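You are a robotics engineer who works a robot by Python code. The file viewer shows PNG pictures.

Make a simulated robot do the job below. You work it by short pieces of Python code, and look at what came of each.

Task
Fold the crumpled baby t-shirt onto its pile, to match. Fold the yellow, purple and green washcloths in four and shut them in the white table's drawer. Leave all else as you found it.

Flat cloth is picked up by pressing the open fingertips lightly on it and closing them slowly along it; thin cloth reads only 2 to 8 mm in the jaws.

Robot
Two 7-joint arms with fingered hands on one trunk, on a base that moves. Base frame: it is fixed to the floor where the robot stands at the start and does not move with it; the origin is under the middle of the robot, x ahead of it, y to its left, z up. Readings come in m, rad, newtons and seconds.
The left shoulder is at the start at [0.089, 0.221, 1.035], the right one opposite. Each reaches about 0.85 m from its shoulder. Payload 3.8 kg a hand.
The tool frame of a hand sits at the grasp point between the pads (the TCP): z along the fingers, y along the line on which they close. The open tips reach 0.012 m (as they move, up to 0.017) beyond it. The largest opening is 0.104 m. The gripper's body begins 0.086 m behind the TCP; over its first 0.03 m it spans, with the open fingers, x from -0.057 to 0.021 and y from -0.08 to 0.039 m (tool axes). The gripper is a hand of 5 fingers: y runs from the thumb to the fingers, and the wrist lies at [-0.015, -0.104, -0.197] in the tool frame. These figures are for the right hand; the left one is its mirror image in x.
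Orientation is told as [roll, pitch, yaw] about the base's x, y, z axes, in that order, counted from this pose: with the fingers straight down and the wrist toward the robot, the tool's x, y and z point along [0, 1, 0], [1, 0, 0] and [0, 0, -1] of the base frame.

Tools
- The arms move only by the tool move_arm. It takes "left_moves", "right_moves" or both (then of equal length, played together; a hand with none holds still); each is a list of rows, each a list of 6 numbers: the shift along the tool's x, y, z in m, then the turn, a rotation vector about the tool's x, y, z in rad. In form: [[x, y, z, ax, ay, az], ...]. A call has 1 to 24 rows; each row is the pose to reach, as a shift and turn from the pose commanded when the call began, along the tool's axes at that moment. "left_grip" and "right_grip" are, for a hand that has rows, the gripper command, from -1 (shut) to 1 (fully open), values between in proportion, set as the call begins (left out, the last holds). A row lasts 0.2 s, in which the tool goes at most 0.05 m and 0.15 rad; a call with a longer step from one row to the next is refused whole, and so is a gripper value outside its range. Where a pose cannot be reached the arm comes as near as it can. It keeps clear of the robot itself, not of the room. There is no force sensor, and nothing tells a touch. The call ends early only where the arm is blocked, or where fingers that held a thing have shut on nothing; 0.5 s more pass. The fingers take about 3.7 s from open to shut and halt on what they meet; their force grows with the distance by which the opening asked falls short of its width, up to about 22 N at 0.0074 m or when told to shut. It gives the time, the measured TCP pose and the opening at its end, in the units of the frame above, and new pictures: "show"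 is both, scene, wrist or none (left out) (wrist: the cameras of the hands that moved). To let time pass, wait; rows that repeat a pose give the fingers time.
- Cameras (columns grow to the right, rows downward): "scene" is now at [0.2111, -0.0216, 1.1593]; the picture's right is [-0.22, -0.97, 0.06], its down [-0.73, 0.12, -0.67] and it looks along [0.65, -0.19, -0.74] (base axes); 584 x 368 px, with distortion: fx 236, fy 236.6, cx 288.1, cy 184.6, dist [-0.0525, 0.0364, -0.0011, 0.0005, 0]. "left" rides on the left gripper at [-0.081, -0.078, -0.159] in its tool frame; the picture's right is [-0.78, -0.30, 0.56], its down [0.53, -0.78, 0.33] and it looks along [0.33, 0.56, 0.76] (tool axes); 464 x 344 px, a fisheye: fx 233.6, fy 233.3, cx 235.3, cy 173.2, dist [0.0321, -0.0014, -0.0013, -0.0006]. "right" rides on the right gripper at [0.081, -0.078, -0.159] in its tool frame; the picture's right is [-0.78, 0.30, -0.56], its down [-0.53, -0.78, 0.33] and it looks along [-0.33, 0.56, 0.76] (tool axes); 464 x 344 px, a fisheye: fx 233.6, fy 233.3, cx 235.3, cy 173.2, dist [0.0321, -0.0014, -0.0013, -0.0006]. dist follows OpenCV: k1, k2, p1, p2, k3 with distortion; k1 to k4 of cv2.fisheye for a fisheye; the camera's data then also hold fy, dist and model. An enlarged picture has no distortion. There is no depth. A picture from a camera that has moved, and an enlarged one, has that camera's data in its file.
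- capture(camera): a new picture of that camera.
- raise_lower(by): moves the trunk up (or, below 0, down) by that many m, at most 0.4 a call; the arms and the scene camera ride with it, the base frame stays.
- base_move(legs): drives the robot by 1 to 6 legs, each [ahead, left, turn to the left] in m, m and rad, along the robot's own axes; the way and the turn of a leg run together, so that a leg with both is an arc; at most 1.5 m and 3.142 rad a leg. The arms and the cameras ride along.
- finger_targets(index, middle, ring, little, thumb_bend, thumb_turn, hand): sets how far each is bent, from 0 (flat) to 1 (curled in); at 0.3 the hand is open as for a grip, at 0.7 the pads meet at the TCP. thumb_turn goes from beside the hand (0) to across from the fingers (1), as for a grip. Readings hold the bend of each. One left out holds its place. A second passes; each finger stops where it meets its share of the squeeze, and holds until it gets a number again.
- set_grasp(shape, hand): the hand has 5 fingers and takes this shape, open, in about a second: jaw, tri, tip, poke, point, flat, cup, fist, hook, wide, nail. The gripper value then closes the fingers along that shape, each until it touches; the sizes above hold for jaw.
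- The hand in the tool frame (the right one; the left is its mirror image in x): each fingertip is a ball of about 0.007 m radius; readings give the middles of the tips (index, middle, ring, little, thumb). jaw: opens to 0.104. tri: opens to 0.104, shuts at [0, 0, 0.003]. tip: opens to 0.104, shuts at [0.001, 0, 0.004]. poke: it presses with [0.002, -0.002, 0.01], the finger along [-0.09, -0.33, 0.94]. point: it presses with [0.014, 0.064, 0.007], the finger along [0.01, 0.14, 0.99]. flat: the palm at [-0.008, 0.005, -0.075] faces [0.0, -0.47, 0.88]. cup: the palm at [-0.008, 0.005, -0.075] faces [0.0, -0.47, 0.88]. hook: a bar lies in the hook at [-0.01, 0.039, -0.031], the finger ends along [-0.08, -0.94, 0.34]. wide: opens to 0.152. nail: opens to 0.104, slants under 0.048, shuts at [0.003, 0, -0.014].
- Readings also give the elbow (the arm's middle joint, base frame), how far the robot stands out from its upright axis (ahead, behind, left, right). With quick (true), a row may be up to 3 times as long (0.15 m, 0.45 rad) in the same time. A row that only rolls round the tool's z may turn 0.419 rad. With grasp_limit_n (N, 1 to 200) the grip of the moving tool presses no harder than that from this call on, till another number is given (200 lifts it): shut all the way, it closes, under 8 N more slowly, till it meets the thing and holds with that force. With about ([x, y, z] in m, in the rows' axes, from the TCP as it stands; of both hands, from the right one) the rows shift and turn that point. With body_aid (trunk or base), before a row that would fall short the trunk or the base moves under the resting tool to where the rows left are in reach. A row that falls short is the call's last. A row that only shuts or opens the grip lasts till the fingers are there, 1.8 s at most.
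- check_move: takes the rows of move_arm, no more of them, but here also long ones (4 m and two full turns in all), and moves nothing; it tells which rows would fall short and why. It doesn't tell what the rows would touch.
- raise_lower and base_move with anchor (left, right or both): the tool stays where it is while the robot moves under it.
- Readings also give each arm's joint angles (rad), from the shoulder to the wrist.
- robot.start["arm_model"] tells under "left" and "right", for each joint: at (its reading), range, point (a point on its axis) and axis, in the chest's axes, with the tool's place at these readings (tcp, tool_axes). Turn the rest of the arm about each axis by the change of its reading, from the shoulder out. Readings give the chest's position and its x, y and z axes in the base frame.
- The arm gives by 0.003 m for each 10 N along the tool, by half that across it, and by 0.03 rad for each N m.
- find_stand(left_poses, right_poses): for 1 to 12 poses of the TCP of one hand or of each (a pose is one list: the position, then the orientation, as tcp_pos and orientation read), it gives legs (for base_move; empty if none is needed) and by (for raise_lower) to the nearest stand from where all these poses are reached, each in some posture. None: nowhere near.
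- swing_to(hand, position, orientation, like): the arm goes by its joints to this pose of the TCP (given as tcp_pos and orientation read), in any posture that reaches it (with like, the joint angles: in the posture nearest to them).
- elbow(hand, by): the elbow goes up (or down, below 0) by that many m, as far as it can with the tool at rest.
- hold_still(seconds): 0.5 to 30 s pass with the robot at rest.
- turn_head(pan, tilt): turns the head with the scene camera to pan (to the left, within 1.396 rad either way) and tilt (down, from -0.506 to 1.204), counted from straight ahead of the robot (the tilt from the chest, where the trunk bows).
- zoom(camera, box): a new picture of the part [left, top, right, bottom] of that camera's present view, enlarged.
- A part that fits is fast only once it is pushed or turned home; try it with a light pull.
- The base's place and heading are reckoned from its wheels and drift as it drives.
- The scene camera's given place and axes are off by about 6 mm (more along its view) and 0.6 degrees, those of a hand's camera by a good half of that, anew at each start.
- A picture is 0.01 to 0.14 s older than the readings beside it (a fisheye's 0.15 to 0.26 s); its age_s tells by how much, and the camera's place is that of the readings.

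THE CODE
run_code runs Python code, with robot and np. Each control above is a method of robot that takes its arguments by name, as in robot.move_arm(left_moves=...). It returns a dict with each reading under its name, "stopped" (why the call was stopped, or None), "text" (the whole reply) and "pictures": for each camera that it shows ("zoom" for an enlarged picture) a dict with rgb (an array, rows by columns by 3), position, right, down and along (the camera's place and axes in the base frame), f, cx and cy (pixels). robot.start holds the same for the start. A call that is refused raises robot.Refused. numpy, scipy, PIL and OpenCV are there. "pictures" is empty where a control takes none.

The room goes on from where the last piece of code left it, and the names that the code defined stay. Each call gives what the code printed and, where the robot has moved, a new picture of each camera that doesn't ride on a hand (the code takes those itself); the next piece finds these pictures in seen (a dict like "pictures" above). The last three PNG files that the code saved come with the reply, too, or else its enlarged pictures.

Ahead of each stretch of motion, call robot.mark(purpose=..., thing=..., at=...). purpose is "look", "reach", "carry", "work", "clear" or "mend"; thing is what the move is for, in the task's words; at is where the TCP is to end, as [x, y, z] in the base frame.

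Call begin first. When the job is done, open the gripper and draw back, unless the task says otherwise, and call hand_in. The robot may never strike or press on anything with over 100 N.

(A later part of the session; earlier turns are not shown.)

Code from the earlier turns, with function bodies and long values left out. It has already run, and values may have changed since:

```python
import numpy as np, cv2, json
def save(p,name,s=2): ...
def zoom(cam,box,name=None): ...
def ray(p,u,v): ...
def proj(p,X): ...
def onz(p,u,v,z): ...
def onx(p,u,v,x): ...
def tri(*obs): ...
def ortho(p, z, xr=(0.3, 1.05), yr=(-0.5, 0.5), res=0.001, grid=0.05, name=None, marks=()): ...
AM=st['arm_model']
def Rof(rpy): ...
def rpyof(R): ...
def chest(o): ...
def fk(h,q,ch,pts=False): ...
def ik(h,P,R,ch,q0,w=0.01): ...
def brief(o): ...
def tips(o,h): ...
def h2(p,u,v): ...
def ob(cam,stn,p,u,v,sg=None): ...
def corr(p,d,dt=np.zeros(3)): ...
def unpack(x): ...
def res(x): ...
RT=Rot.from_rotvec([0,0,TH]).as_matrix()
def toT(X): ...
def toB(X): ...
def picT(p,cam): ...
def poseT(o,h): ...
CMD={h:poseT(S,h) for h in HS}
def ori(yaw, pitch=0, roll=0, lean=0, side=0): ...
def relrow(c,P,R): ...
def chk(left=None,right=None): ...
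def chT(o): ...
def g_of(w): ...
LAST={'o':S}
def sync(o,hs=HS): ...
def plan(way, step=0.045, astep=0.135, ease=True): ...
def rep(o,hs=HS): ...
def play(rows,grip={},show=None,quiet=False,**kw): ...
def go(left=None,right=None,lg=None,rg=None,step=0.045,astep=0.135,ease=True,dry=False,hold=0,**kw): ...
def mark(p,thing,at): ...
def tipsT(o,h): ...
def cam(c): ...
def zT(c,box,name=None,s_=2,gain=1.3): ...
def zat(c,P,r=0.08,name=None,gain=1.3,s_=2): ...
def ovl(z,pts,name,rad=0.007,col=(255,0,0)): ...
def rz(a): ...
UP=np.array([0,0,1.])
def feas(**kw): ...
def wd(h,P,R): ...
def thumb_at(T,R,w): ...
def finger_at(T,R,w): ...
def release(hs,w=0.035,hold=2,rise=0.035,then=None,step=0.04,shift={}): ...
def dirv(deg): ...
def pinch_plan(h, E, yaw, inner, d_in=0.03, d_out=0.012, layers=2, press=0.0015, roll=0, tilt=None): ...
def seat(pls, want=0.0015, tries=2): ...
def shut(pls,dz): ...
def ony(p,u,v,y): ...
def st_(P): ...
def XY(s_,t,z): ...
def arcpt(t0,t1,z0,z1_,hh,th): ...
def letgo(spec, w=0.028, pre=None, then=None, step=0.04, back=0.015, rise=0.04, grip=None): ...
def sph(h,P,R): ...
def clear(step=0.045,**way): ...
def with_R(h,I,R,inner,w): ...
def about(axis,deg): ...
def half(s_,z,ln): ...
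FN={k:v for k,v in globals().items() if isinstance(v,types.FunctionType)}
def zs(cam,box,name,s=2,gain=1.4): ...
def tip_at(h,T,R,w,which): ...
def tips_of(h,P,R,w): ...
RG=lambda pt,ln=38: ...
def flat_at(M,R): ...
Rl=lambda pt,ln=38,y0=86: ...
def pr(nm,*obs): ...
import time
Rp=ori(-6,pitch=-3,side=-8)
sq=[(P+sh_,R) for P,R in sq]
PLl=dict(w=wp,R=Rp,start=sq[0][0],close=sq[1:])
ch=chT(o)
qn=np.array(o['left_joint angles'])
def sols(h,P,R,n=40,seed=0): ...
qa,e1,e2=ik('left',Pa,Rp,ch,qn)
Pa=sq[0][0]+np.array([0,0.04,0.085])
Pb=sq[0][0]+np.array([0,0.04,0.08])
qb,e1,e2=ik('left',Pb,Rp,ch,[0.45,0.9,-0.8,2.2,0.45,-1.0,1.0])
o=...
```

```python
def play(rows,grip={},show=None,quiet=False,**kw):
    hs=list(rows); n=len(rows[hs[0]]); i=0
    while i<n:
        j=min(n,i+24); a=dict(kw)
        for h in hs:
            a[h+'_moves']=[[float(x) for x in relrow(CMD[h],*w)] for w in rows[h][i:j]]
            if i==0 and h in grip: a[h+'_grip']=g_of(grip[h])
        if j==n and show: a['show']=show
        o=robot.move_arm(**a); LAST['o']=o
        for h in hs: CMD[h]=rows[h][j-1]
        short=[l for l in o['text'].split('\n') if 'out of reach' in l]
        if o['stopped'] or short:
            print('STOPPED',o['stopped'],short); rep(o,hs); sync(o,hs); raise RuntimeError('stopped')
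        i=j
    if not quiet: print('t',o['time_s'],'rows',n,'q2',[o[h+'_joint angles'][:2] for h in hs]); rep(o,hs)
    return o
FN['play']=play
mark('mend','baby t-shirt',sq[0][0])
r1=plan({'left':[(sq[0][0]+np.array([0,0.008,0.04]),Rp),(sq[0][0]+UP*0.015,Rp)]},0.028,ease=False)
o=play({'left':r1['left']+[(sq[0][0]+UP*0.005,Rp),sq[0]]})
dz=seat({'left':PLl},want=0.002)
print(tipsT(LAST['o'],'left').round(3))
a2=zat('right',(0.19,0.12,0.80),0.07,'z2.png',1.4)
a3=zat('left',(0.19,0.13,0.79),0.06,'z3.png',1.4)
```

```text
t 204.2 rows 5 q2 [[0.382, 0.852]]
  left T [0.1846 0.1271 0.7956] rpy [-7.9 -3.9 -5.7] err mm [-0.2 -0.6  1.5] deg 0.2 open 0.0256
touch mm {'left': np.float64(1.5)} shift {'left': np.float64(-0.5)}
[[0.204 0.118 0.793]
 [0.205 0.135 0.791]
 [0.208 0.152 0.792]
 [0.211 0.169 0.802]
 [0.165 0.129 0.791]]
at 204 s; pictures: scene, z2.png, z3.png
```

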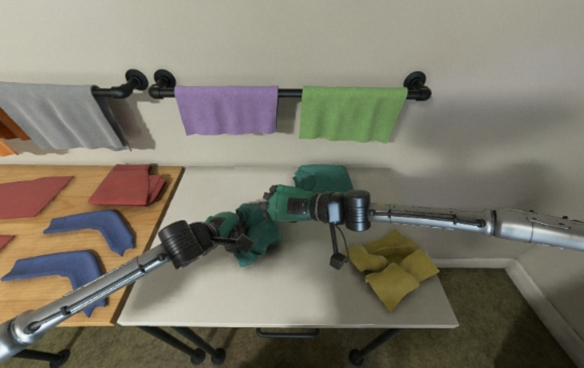

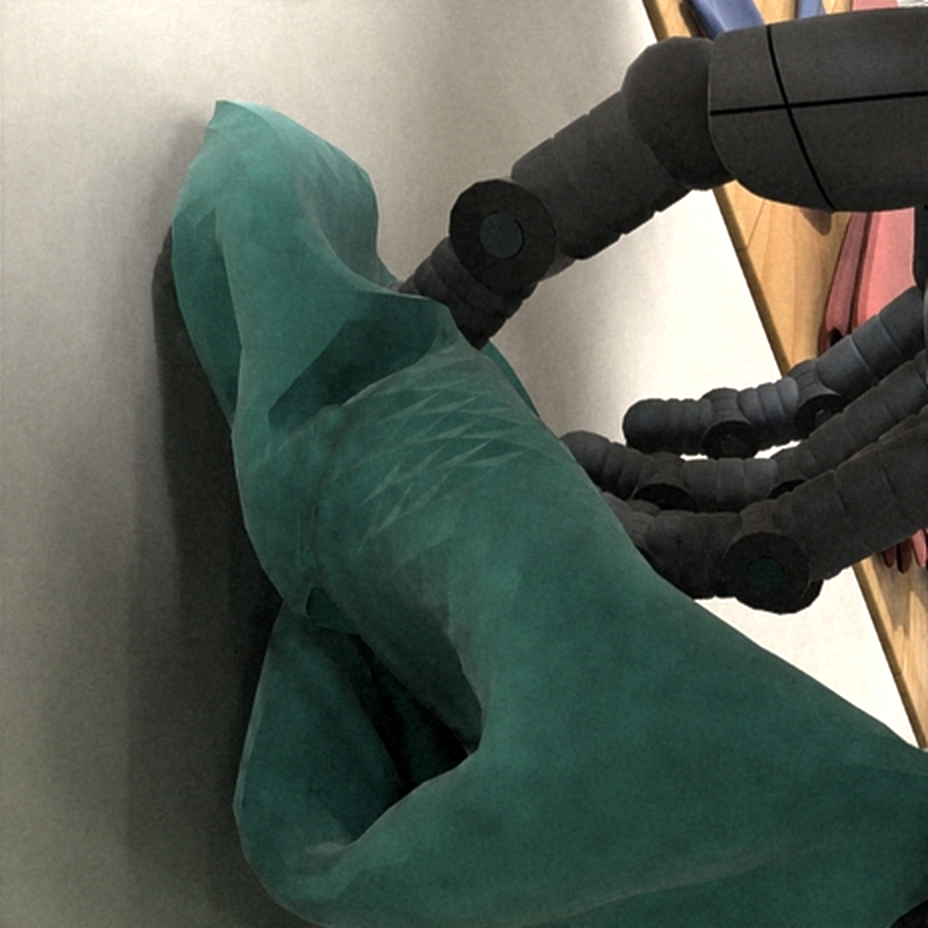

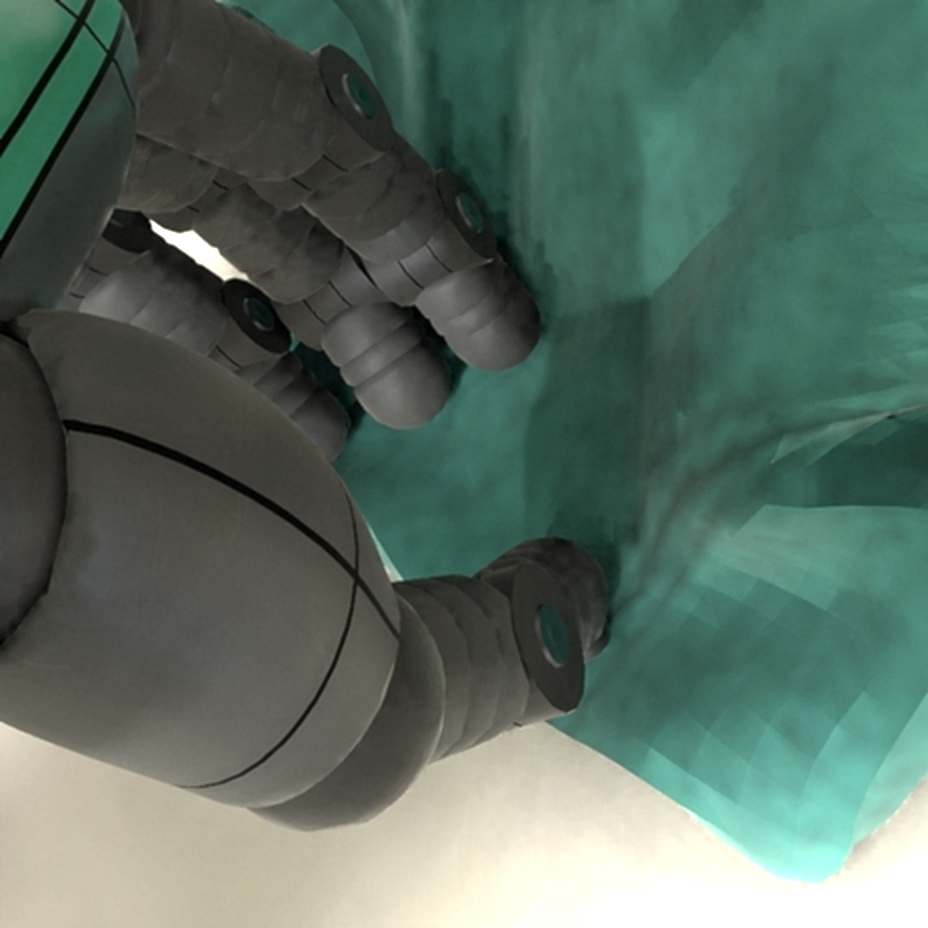

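```python
PLl['close']=[(P-UP*min(0.002,0.0005*(i+1))*0.6,R) for i,(P,R) in enumerate(sq[1:])]
o=shut({'left':PLl},{'left':-0.0008})
P0=CMD['left'][0]
way=[(P0+np.array([0,0.002,0.025]),Rp),(P0+np.array([-0.002,0.012,0.055]),ori(-6,pitch=-15,side=-12)),(P0+np.array([-0.008,0.018,0.08]),ori(-6,pitch=-32,side=-15))]
clear(left=way); assert feas(left=way)
o=go(left=way,step=0.02,astep=0.1)
time.sleep(0.6)
a1=zat('scene',(0.20,0.11,0.84),0.11,'z1.png',1.5)
a2=zat('right',(0.19,0.12,0.83),0.09,'z2.png',1.5)
a3=zat('left',(0.19,0.12,0.83),0.09,'z3.png',1.4)
```

```text
t 206.1 rows 7 q2 [[0.412, 0.827]]
  left T [0.1969 0.1267 0.796 ] rpy [-7.9 -3.8 -5.8] err mm [-0.3  0.2  1. ] deg 0.3 open 0.0
left [-0.0057  0.0049  0.0041  0.0111  0.0026  0.0042 -0.0008 -0.0097  0.0044]
hands 0.031 0 [2, 1] rail/cloths (0.16, 5, 9) table (0.044, 0, 1) rows 6
t 208.2 rows 8 q2 [[-0.056, 0.923]]
  left T [0.189  0.1447 0.8757] rpy [-17.8 -32.2   3.4] err mm [-0.2  0.2  0.7] deg 0.2 open 0.0
at 208 s; pictures: scene, z1.png, z2.png, z3.png
```

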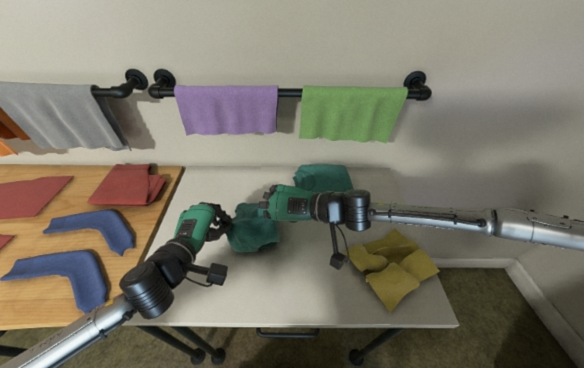

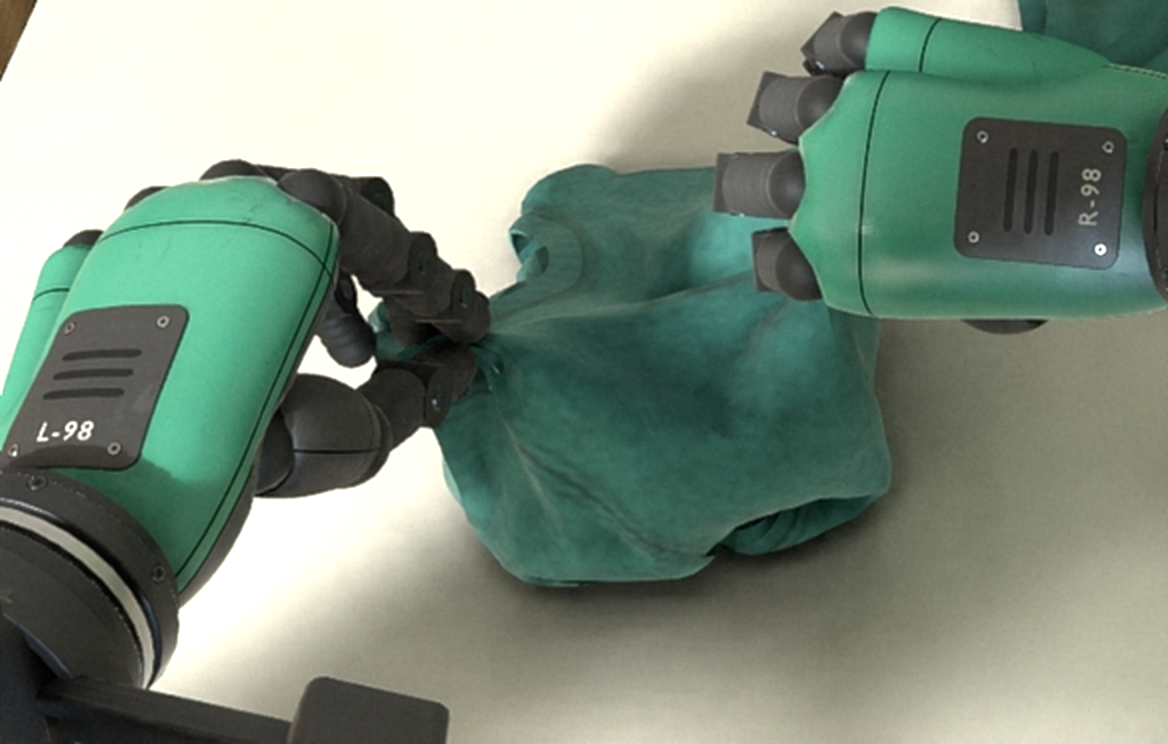

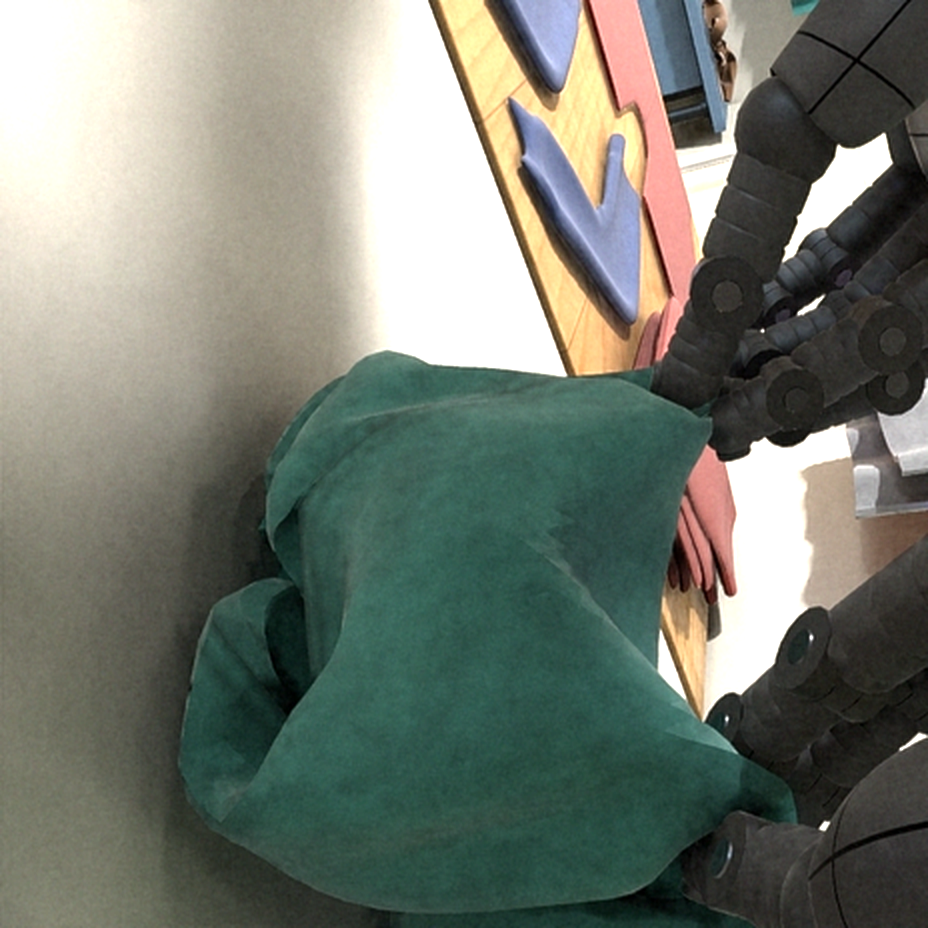

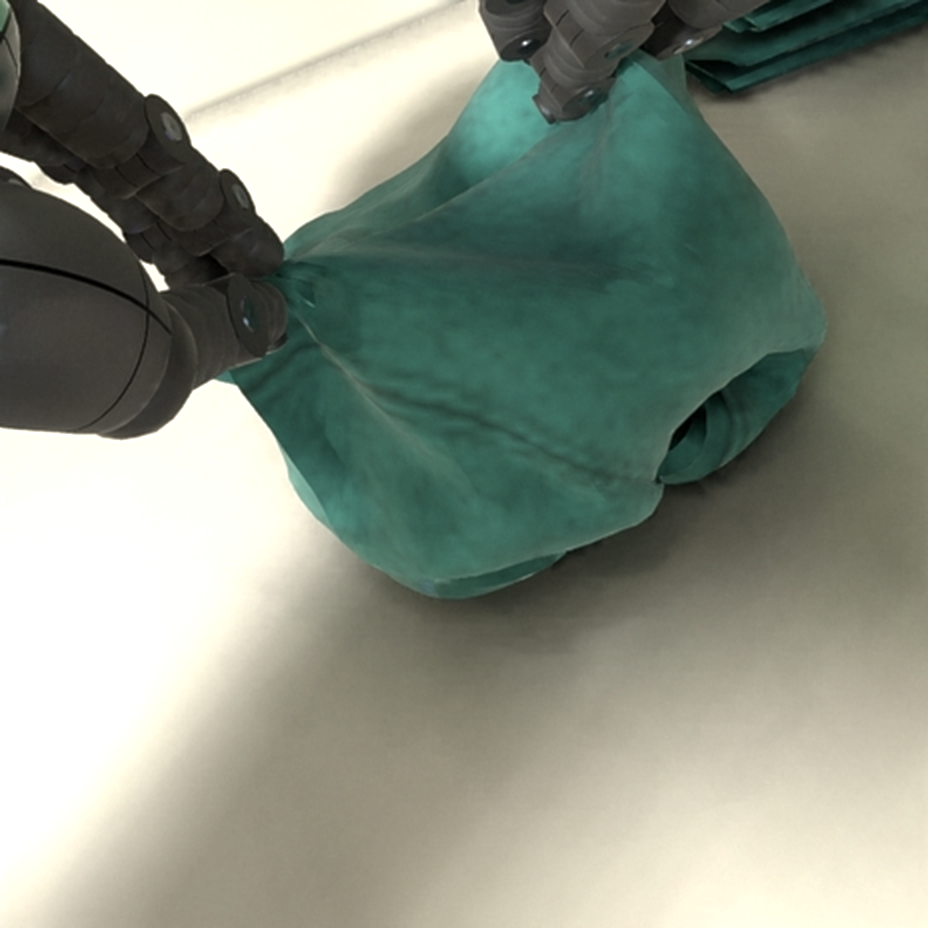

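```python
pr('cuff top corner',(a1,525,582),(a3,425,592))
pr('cuff low corner',(a1,705,572),(a3,657,510),(a2,268,500))
pr('armpit',(a1,715,555),(a3,660,483))
pr('fold corner',(a1,880,490),(a3,820,340),(a2,235,815))
pr('hem edge bend',(a1,745,552),(a3,690,480),(a2,212,612))
b2=zat('right',(0.18,0.07,0.80),0.05,'z2.png',2.2)
b3=zat('left',(0.18,0.06,0.80),0.05,'z3.png',2.0)
```

```text
cuff top corner [0.157 0.131 0.797] [1.1 1.1]
cuff low corner [0.157 0.078 0.801] [1.1 0.6 1. ]
armpit [0.164 0.075 0.8  ] [0.2 0.2]
fold corner [0.184 0.026 0.802] [1.1 0.6 1.2]
hem edge bend [0.171 0.067 0.787] [1.3 0.7 1.5]
at 208 s; pictures: z2.png, z3.png
```

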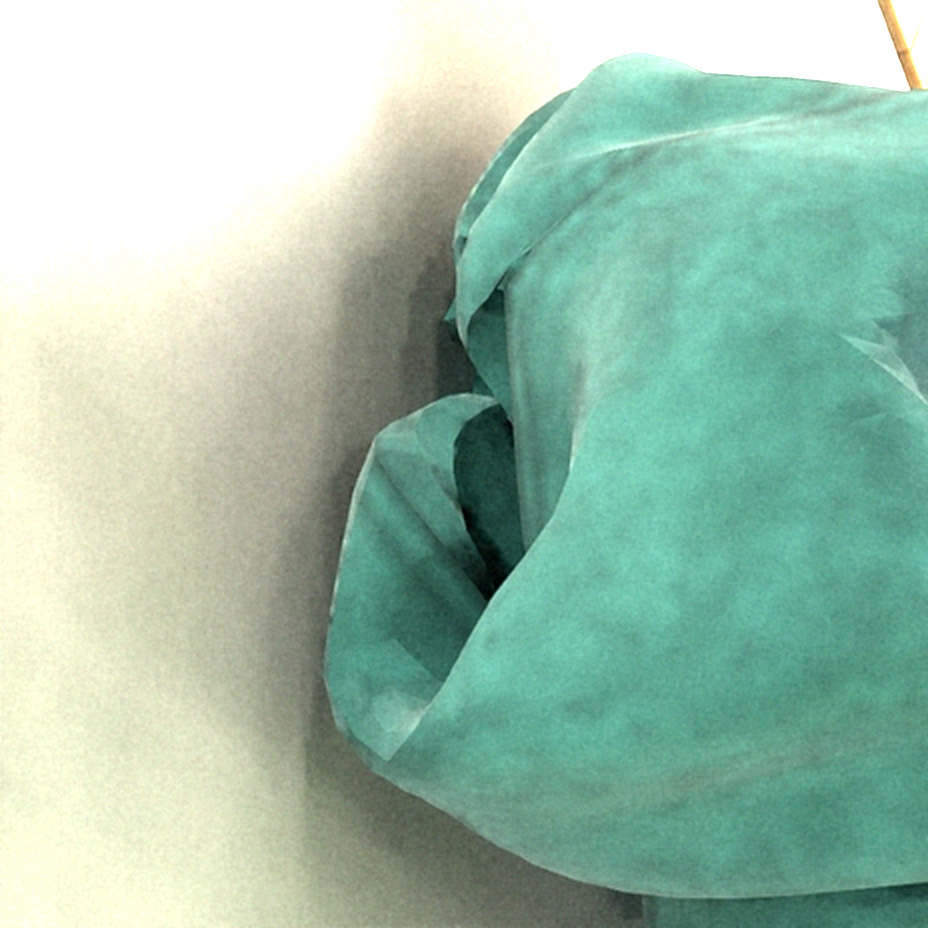

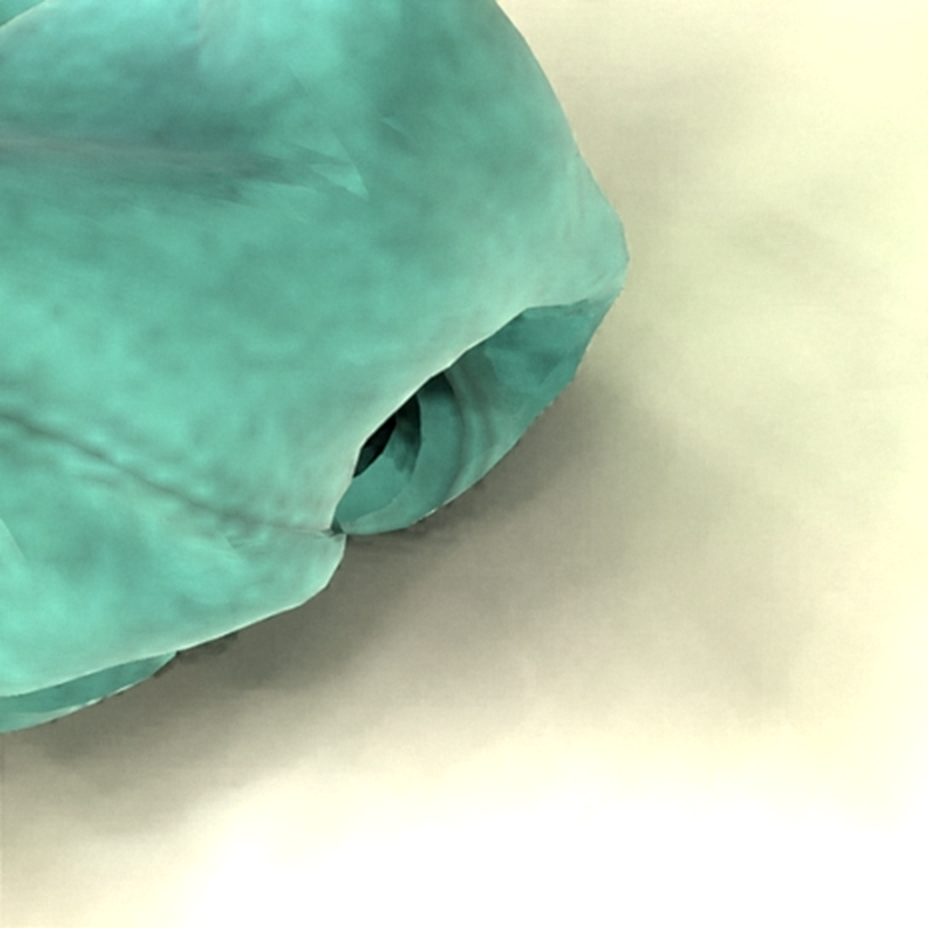

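```python
PL,RL=CMD['left']; PR,RR=CMD['right']
d1=np.array([0,0.02,0.05]); d2=np.array([0,0.07,0.105])
wl=[(PL+d1,RL),(PL+d2+np.array([0,0,0.005]),RL)]; wr=[(PR+d1,RR),(PR+d2,Rl(-28,38))]
clear(left=wl,right=wr); assert feas(left=wl,right=wr)
mark('mend','baby t-shirt',wr[-1][0])
o=go(left=wl,right=wr,step=0.03)
time.sleep(1.5)
a1=zat('scene',(0.21,0.16,0.90),0.13,'z1.png',1.5)
a2=zat('right',(0.21,0.16,0.89),0.12,'z2.png',1.5)
a3=zat('left',(0.21,0.16,0.89),0.12,'z3.png',1.4)
```

```text
hands 0.055 1 [0, 1] rail/cloths (0.152, 3, 8) table (0.105, 0, 15) rows 4
t 209.9 rows 6 q2 [[-0.559, 1.449], [1.567, 0.569]]
  left T [0.189  0.2138 0.9856] rpy [-17.9 -32.1   3.3] err mm [-0.2 -0.6  0.6] deg 0.4 open 0.0
  right T [0.2301 0.1198 0.9747] rpy [-42.4 -24.2 105.3] err mm [ 0.1 -0.2 -0.3] deg 0.2 open 0.0
at 211 s; pictures: scene, z1.png, z2.png, z3.png
```

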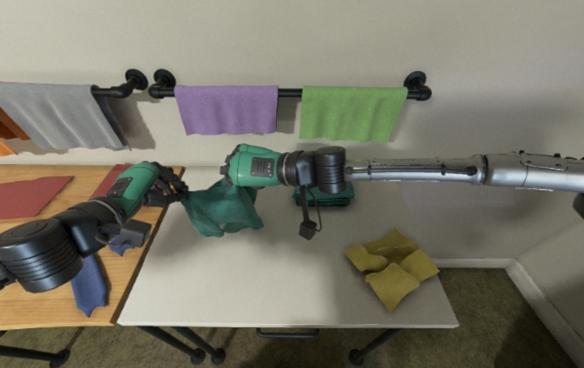

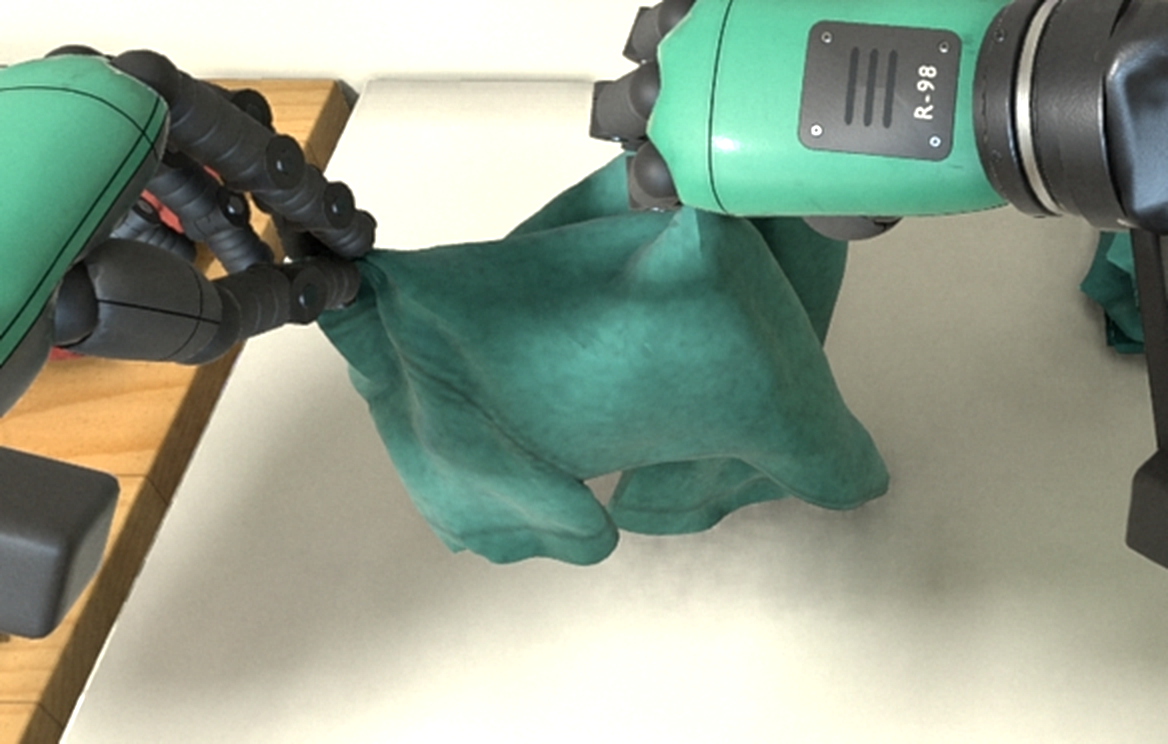

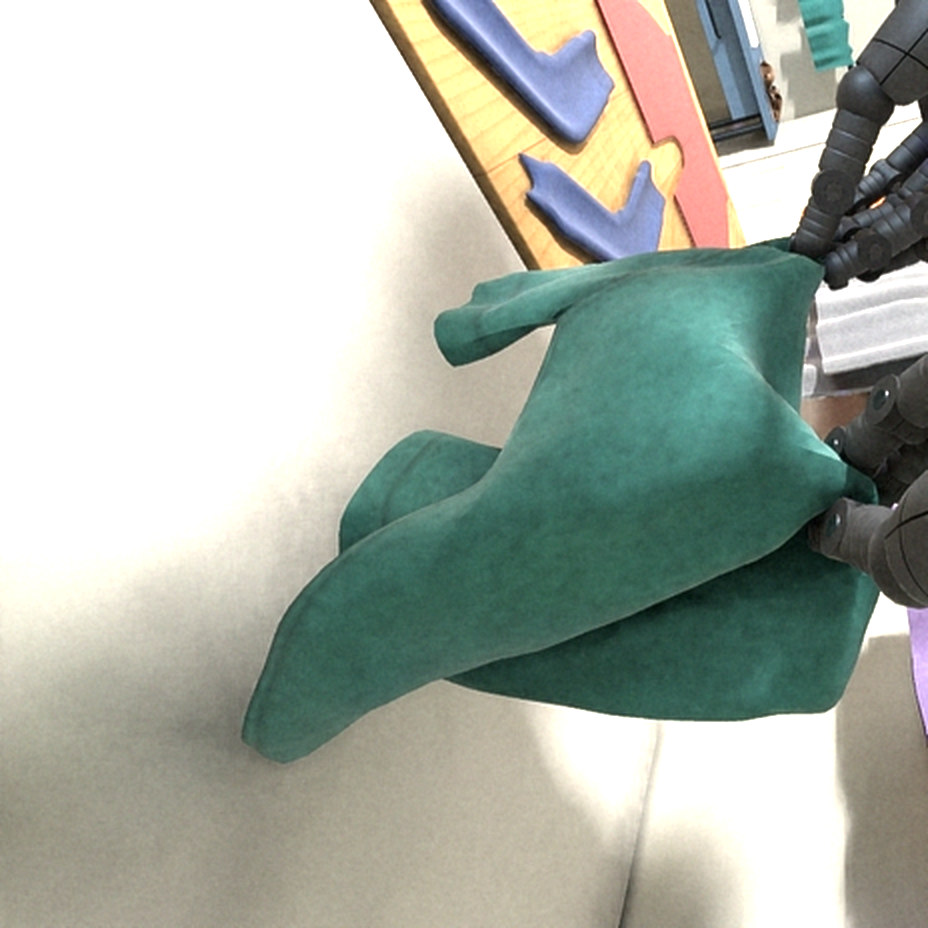

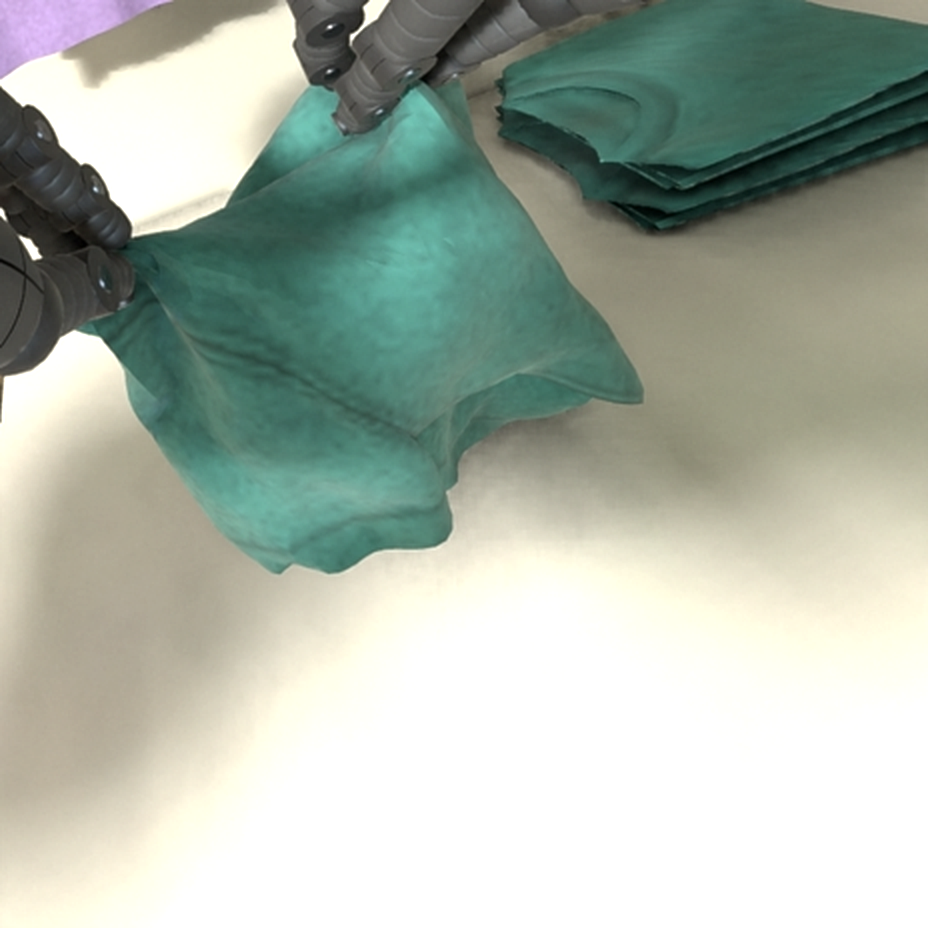

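```python
PL,RL=CMD['left']; PR,RR=CMD['right']
RL2=ori(-12,pitch=-15,side=-15)
wl=[(PL+np.array([0,-0.04,-0.005]),RL2),(PL+np.array([0,-0.06,-0.03]),RL2),(PL+np.array([0,-0.01,-0.075]),RL2),(PL+np.array([0,0.065,-0.145]),RL2)]
wr=[(PR+np.array([0,-0.04,-0.005]),Rl(-15,38)),(PR+np.array([0,-0.06,-0.03]),Rl(-5,38)),(PR+np.array([0,-0.01,-0.075]),Rl(0,38)),(PR+np.array([0,0.065,-0.15]),Rl(0,38))]
clear(left=wl,right=wr); print([wd('left',*w) for w in wl],[wd('right',*w) for w in wr]); assert feas(left=wl,right=wr)
mark('mend','baby t-shirt',wr[-1][0])
o=go(left=wl,right=wr,step=0.028)
time.sleep(0.8)
a1=zat('scene',(0.21,0.14,0.80),0.17,'z1.png',1.5)
a2=zat('right',(0.21,0.10,0.79),0.12,'z2.png',1.5)
a3=zat('left',(0.21,0.14,0.80),0.15,'z3.png',1.4)
```

```text
hands 0.029 5 [1, 1] rail/cloths (0.15, 5, 9) table (0.057, 8, 15) rows 9
[0.285, 0.291, 0.317, 0.377] [0.404, 0.398, 0.436, 0.506]
t 214.1 rows 11 q2 [[-1.031, 1.74], [1.515, 0.019]]
  left T [0.1894 0.2796 0.8398] rpy [-15.4 -17.7  -7.7] err mm [ 0.2  0.1 -0.2] deg 0.2 open 0.0
  right T [0.2299 0.1848 0.8246] rpy [-38.   -2.5  86.8] err mm [-0.1 -0.2 -0.4] deg 0.1 open 0.0
at 216 s; pictures: scene, z1.png, z2.png, z3.png
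```

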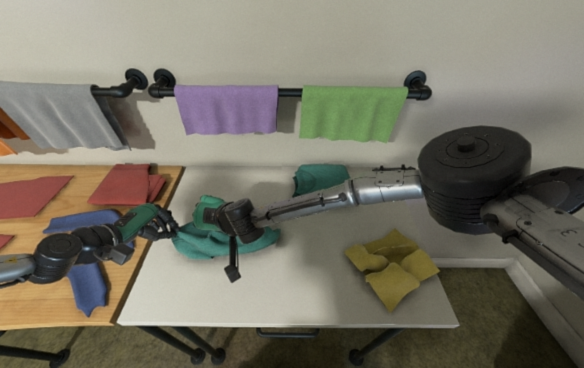

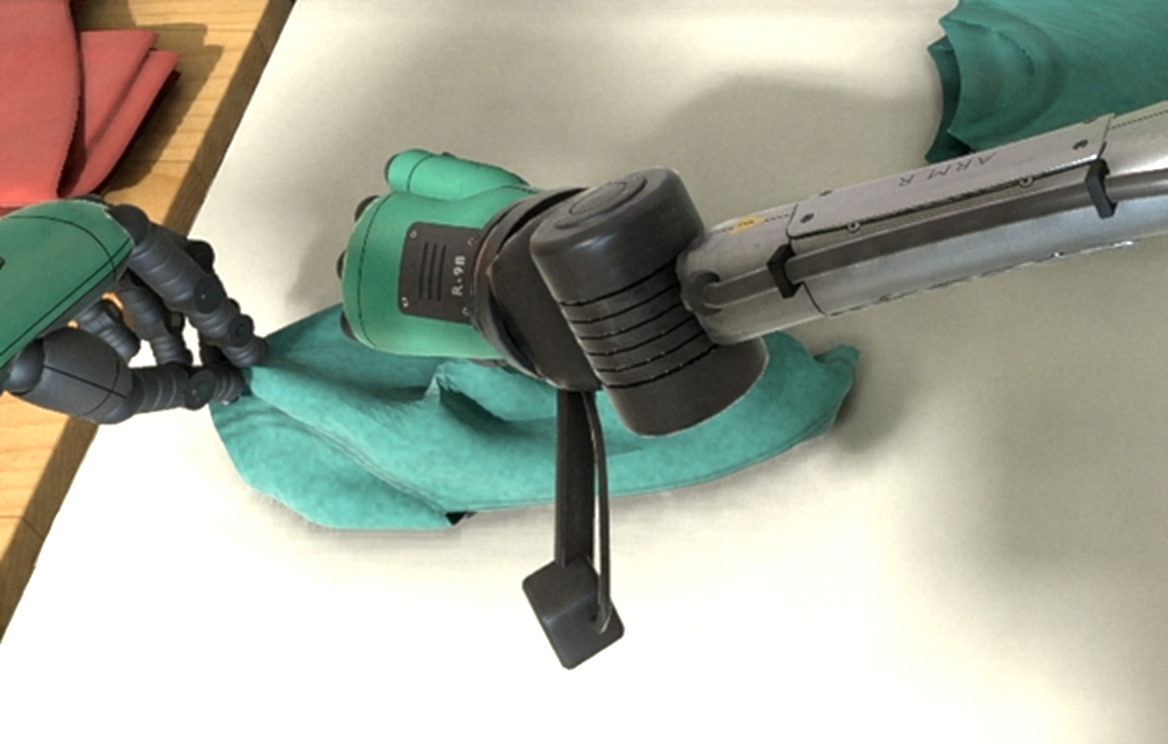

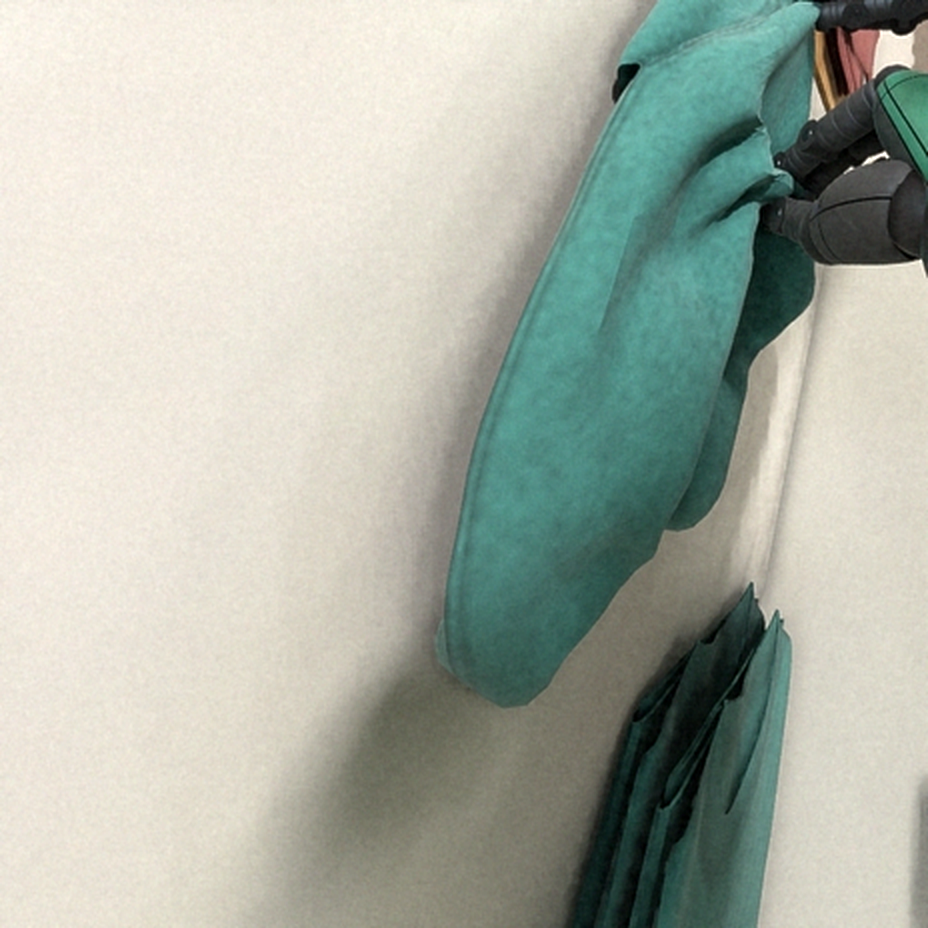

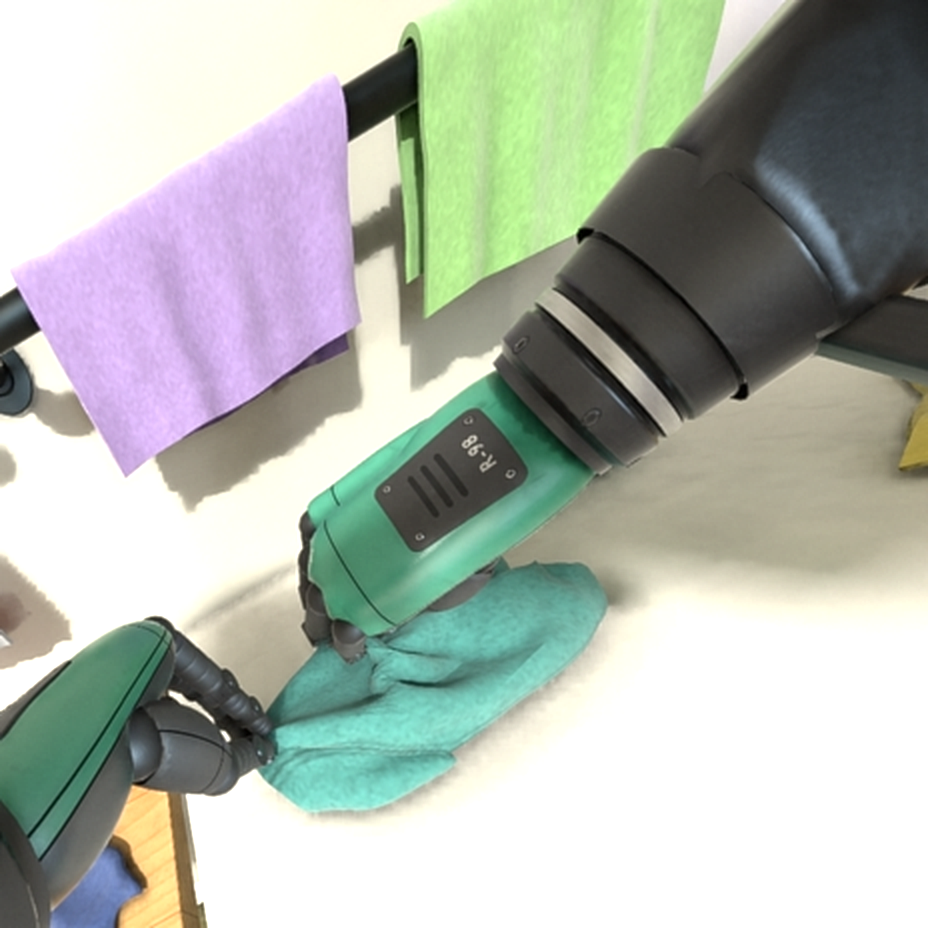

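```python
mark('mend','baby t-shirt',(0.22,0.03,0.87))
then={'right':[((0.21,0.09,0.89),ori(55,pitch=-5,lean=22)),((0.21,0.0,0.88),ori(25,pitch=-3,lean=8))]}
o=letgo({'right':('none',(-0.3,-0.3,0))},w=0.03,then=then,rise=0.035)
brief(o)
a1=zat('scene',(0.21,0.14,0.80),0.15,'z1.png',1.5)
a2=zat('right',(0.22,0.06,0.79),0.10,'z2.png',1.5)
a3=zat('left',(0.22,0.12,0.80),0.13,'z3.png',1.4)
```

```text
t 220.6 rows 16 q2 [[1.372, 0.649]]
  right T [ 0.2095 -0.0004  0.8799] rpy [ -3.1 -10.3  25.4] err mm [-0.5 -0.4 -0.1] deg 0.3 open 0.0307
t 220.6 stopped None
  left [0.5979, 0.2839, 0.8398] [-0.267, -0.307, 0.127] open 0.0 q [-1.04, 1.744, 0.375, 2.039, -0.639, -0.284, 2.389]
  right [0.6899, 0.0189, 0.8799] [-0.054, -0.18, 0.705] open 0.0307 q [1.372, 0.649, -1.726, 2.019, 0.401, -1.052, 1.264]
  base [0.2353, -0.1055, 0.261] chest [0.2296, -0.1051, 1.2058] [0.9628, 0.2565, -0.0857] trunk [-0.277, 0.179]
at 221 s; pictures: scene, z1.png, z2.png, z3.png
```

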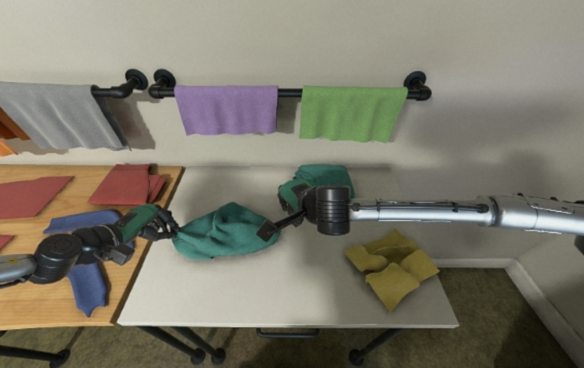

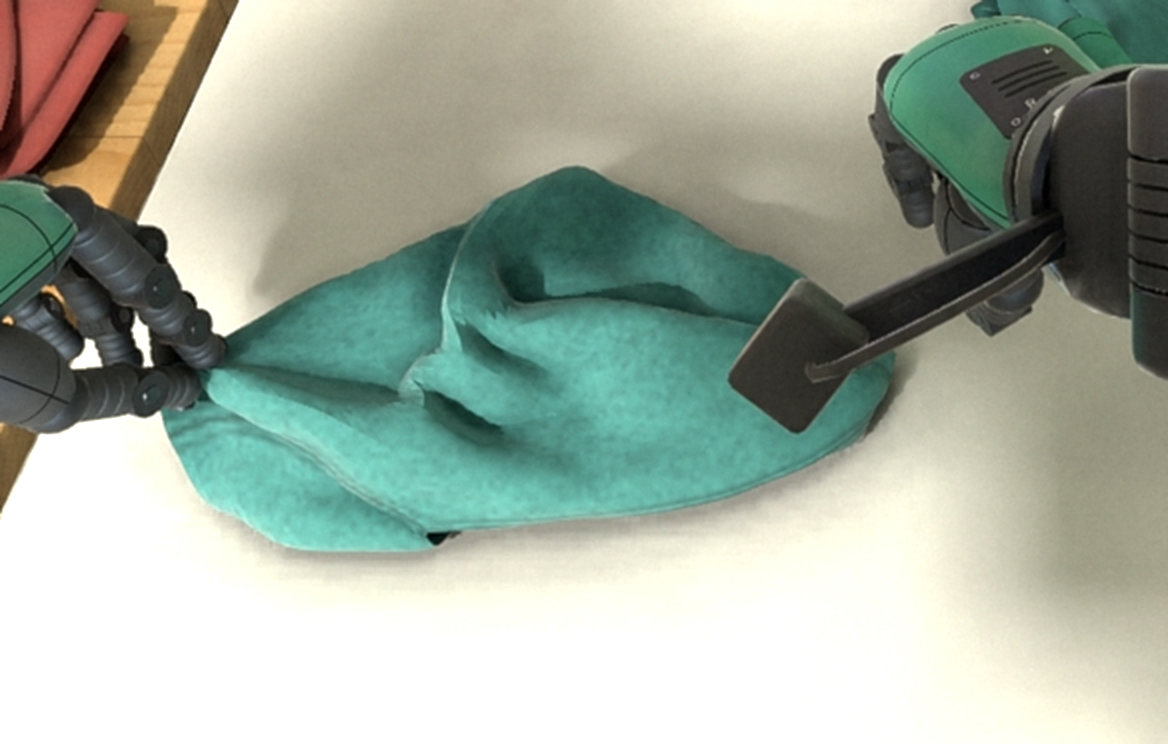

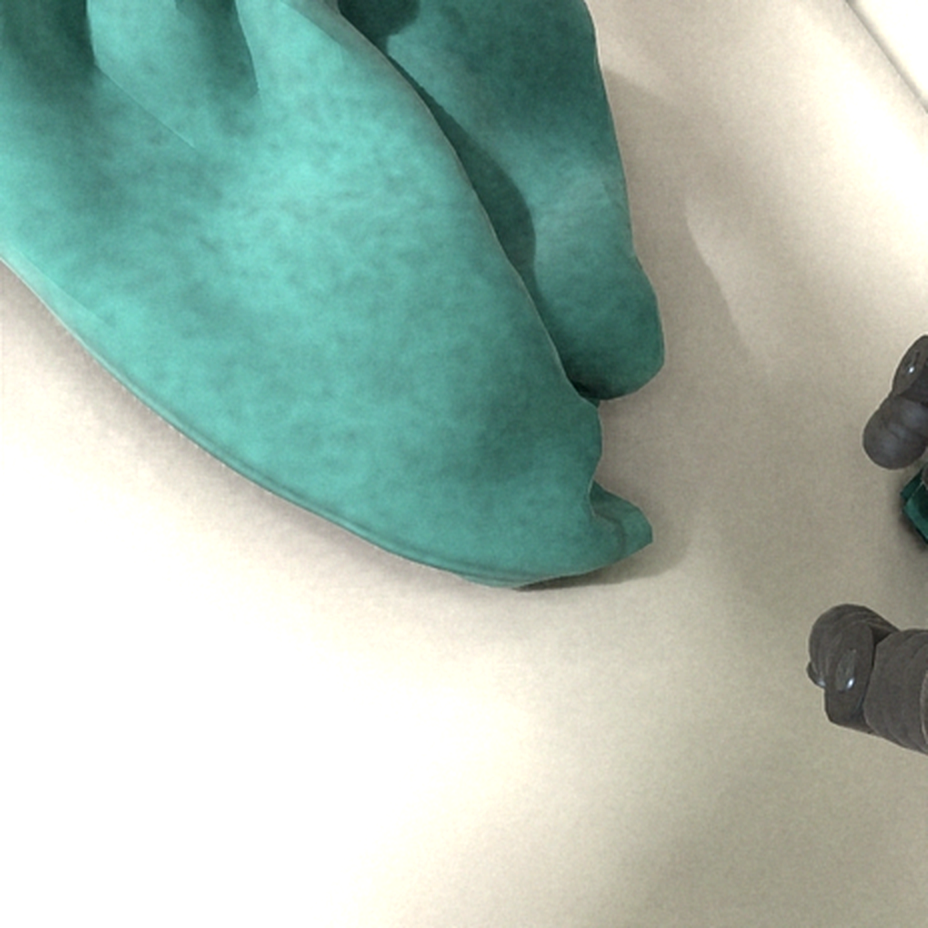

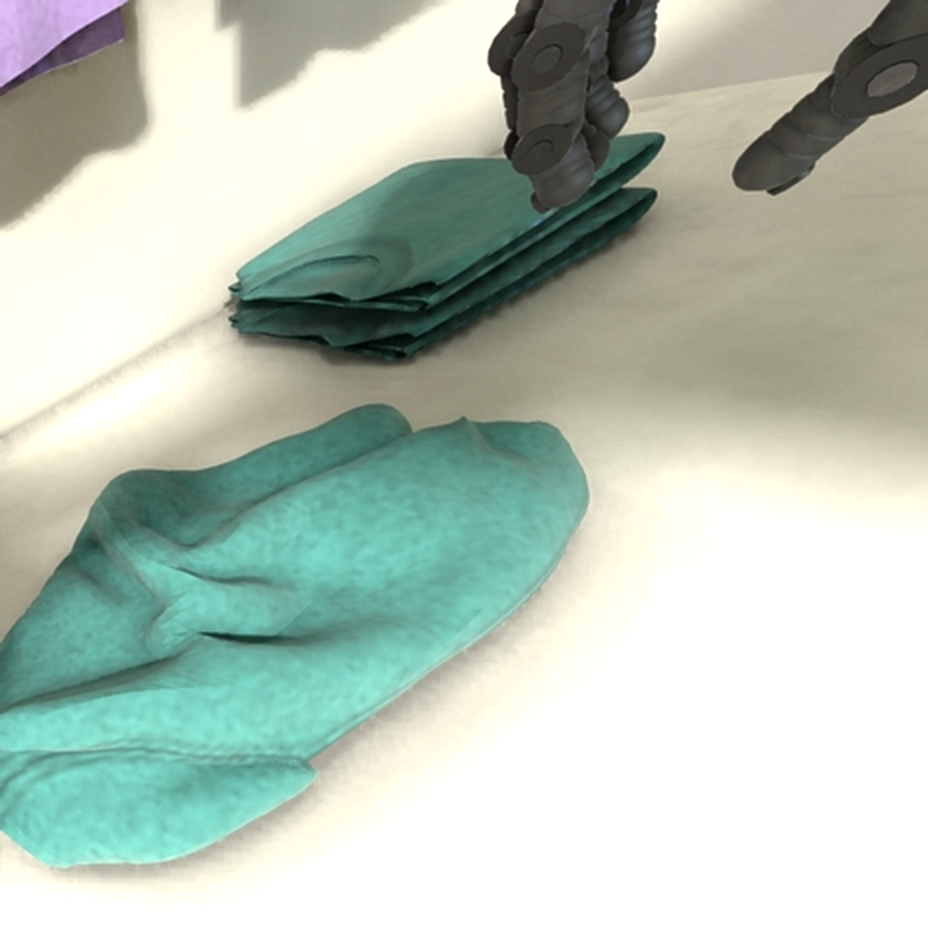

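```python
pr('corner',(a2,652,540),(a3,555,428))
pr('hem kink',(a2,597,482),(a3,466,418))
b2=zat('right',(0.215,0.035,0.795),0.04,'z2.png',1.7)
b3=zat('left',(0.215,0.035,0.795),0.05,'z3.png',1.3)
b1=zat('scene',(0.215,0.035,0.795),0.05,'z1.png',1.6)
```

```text
corner [0.206 0.024 0.806] [5.8 5.8]
hem kink [0.213 0.045 0.813] [5.4 5.4]
at 221 s; pictures: z2.png, z3.png, z1.png
```

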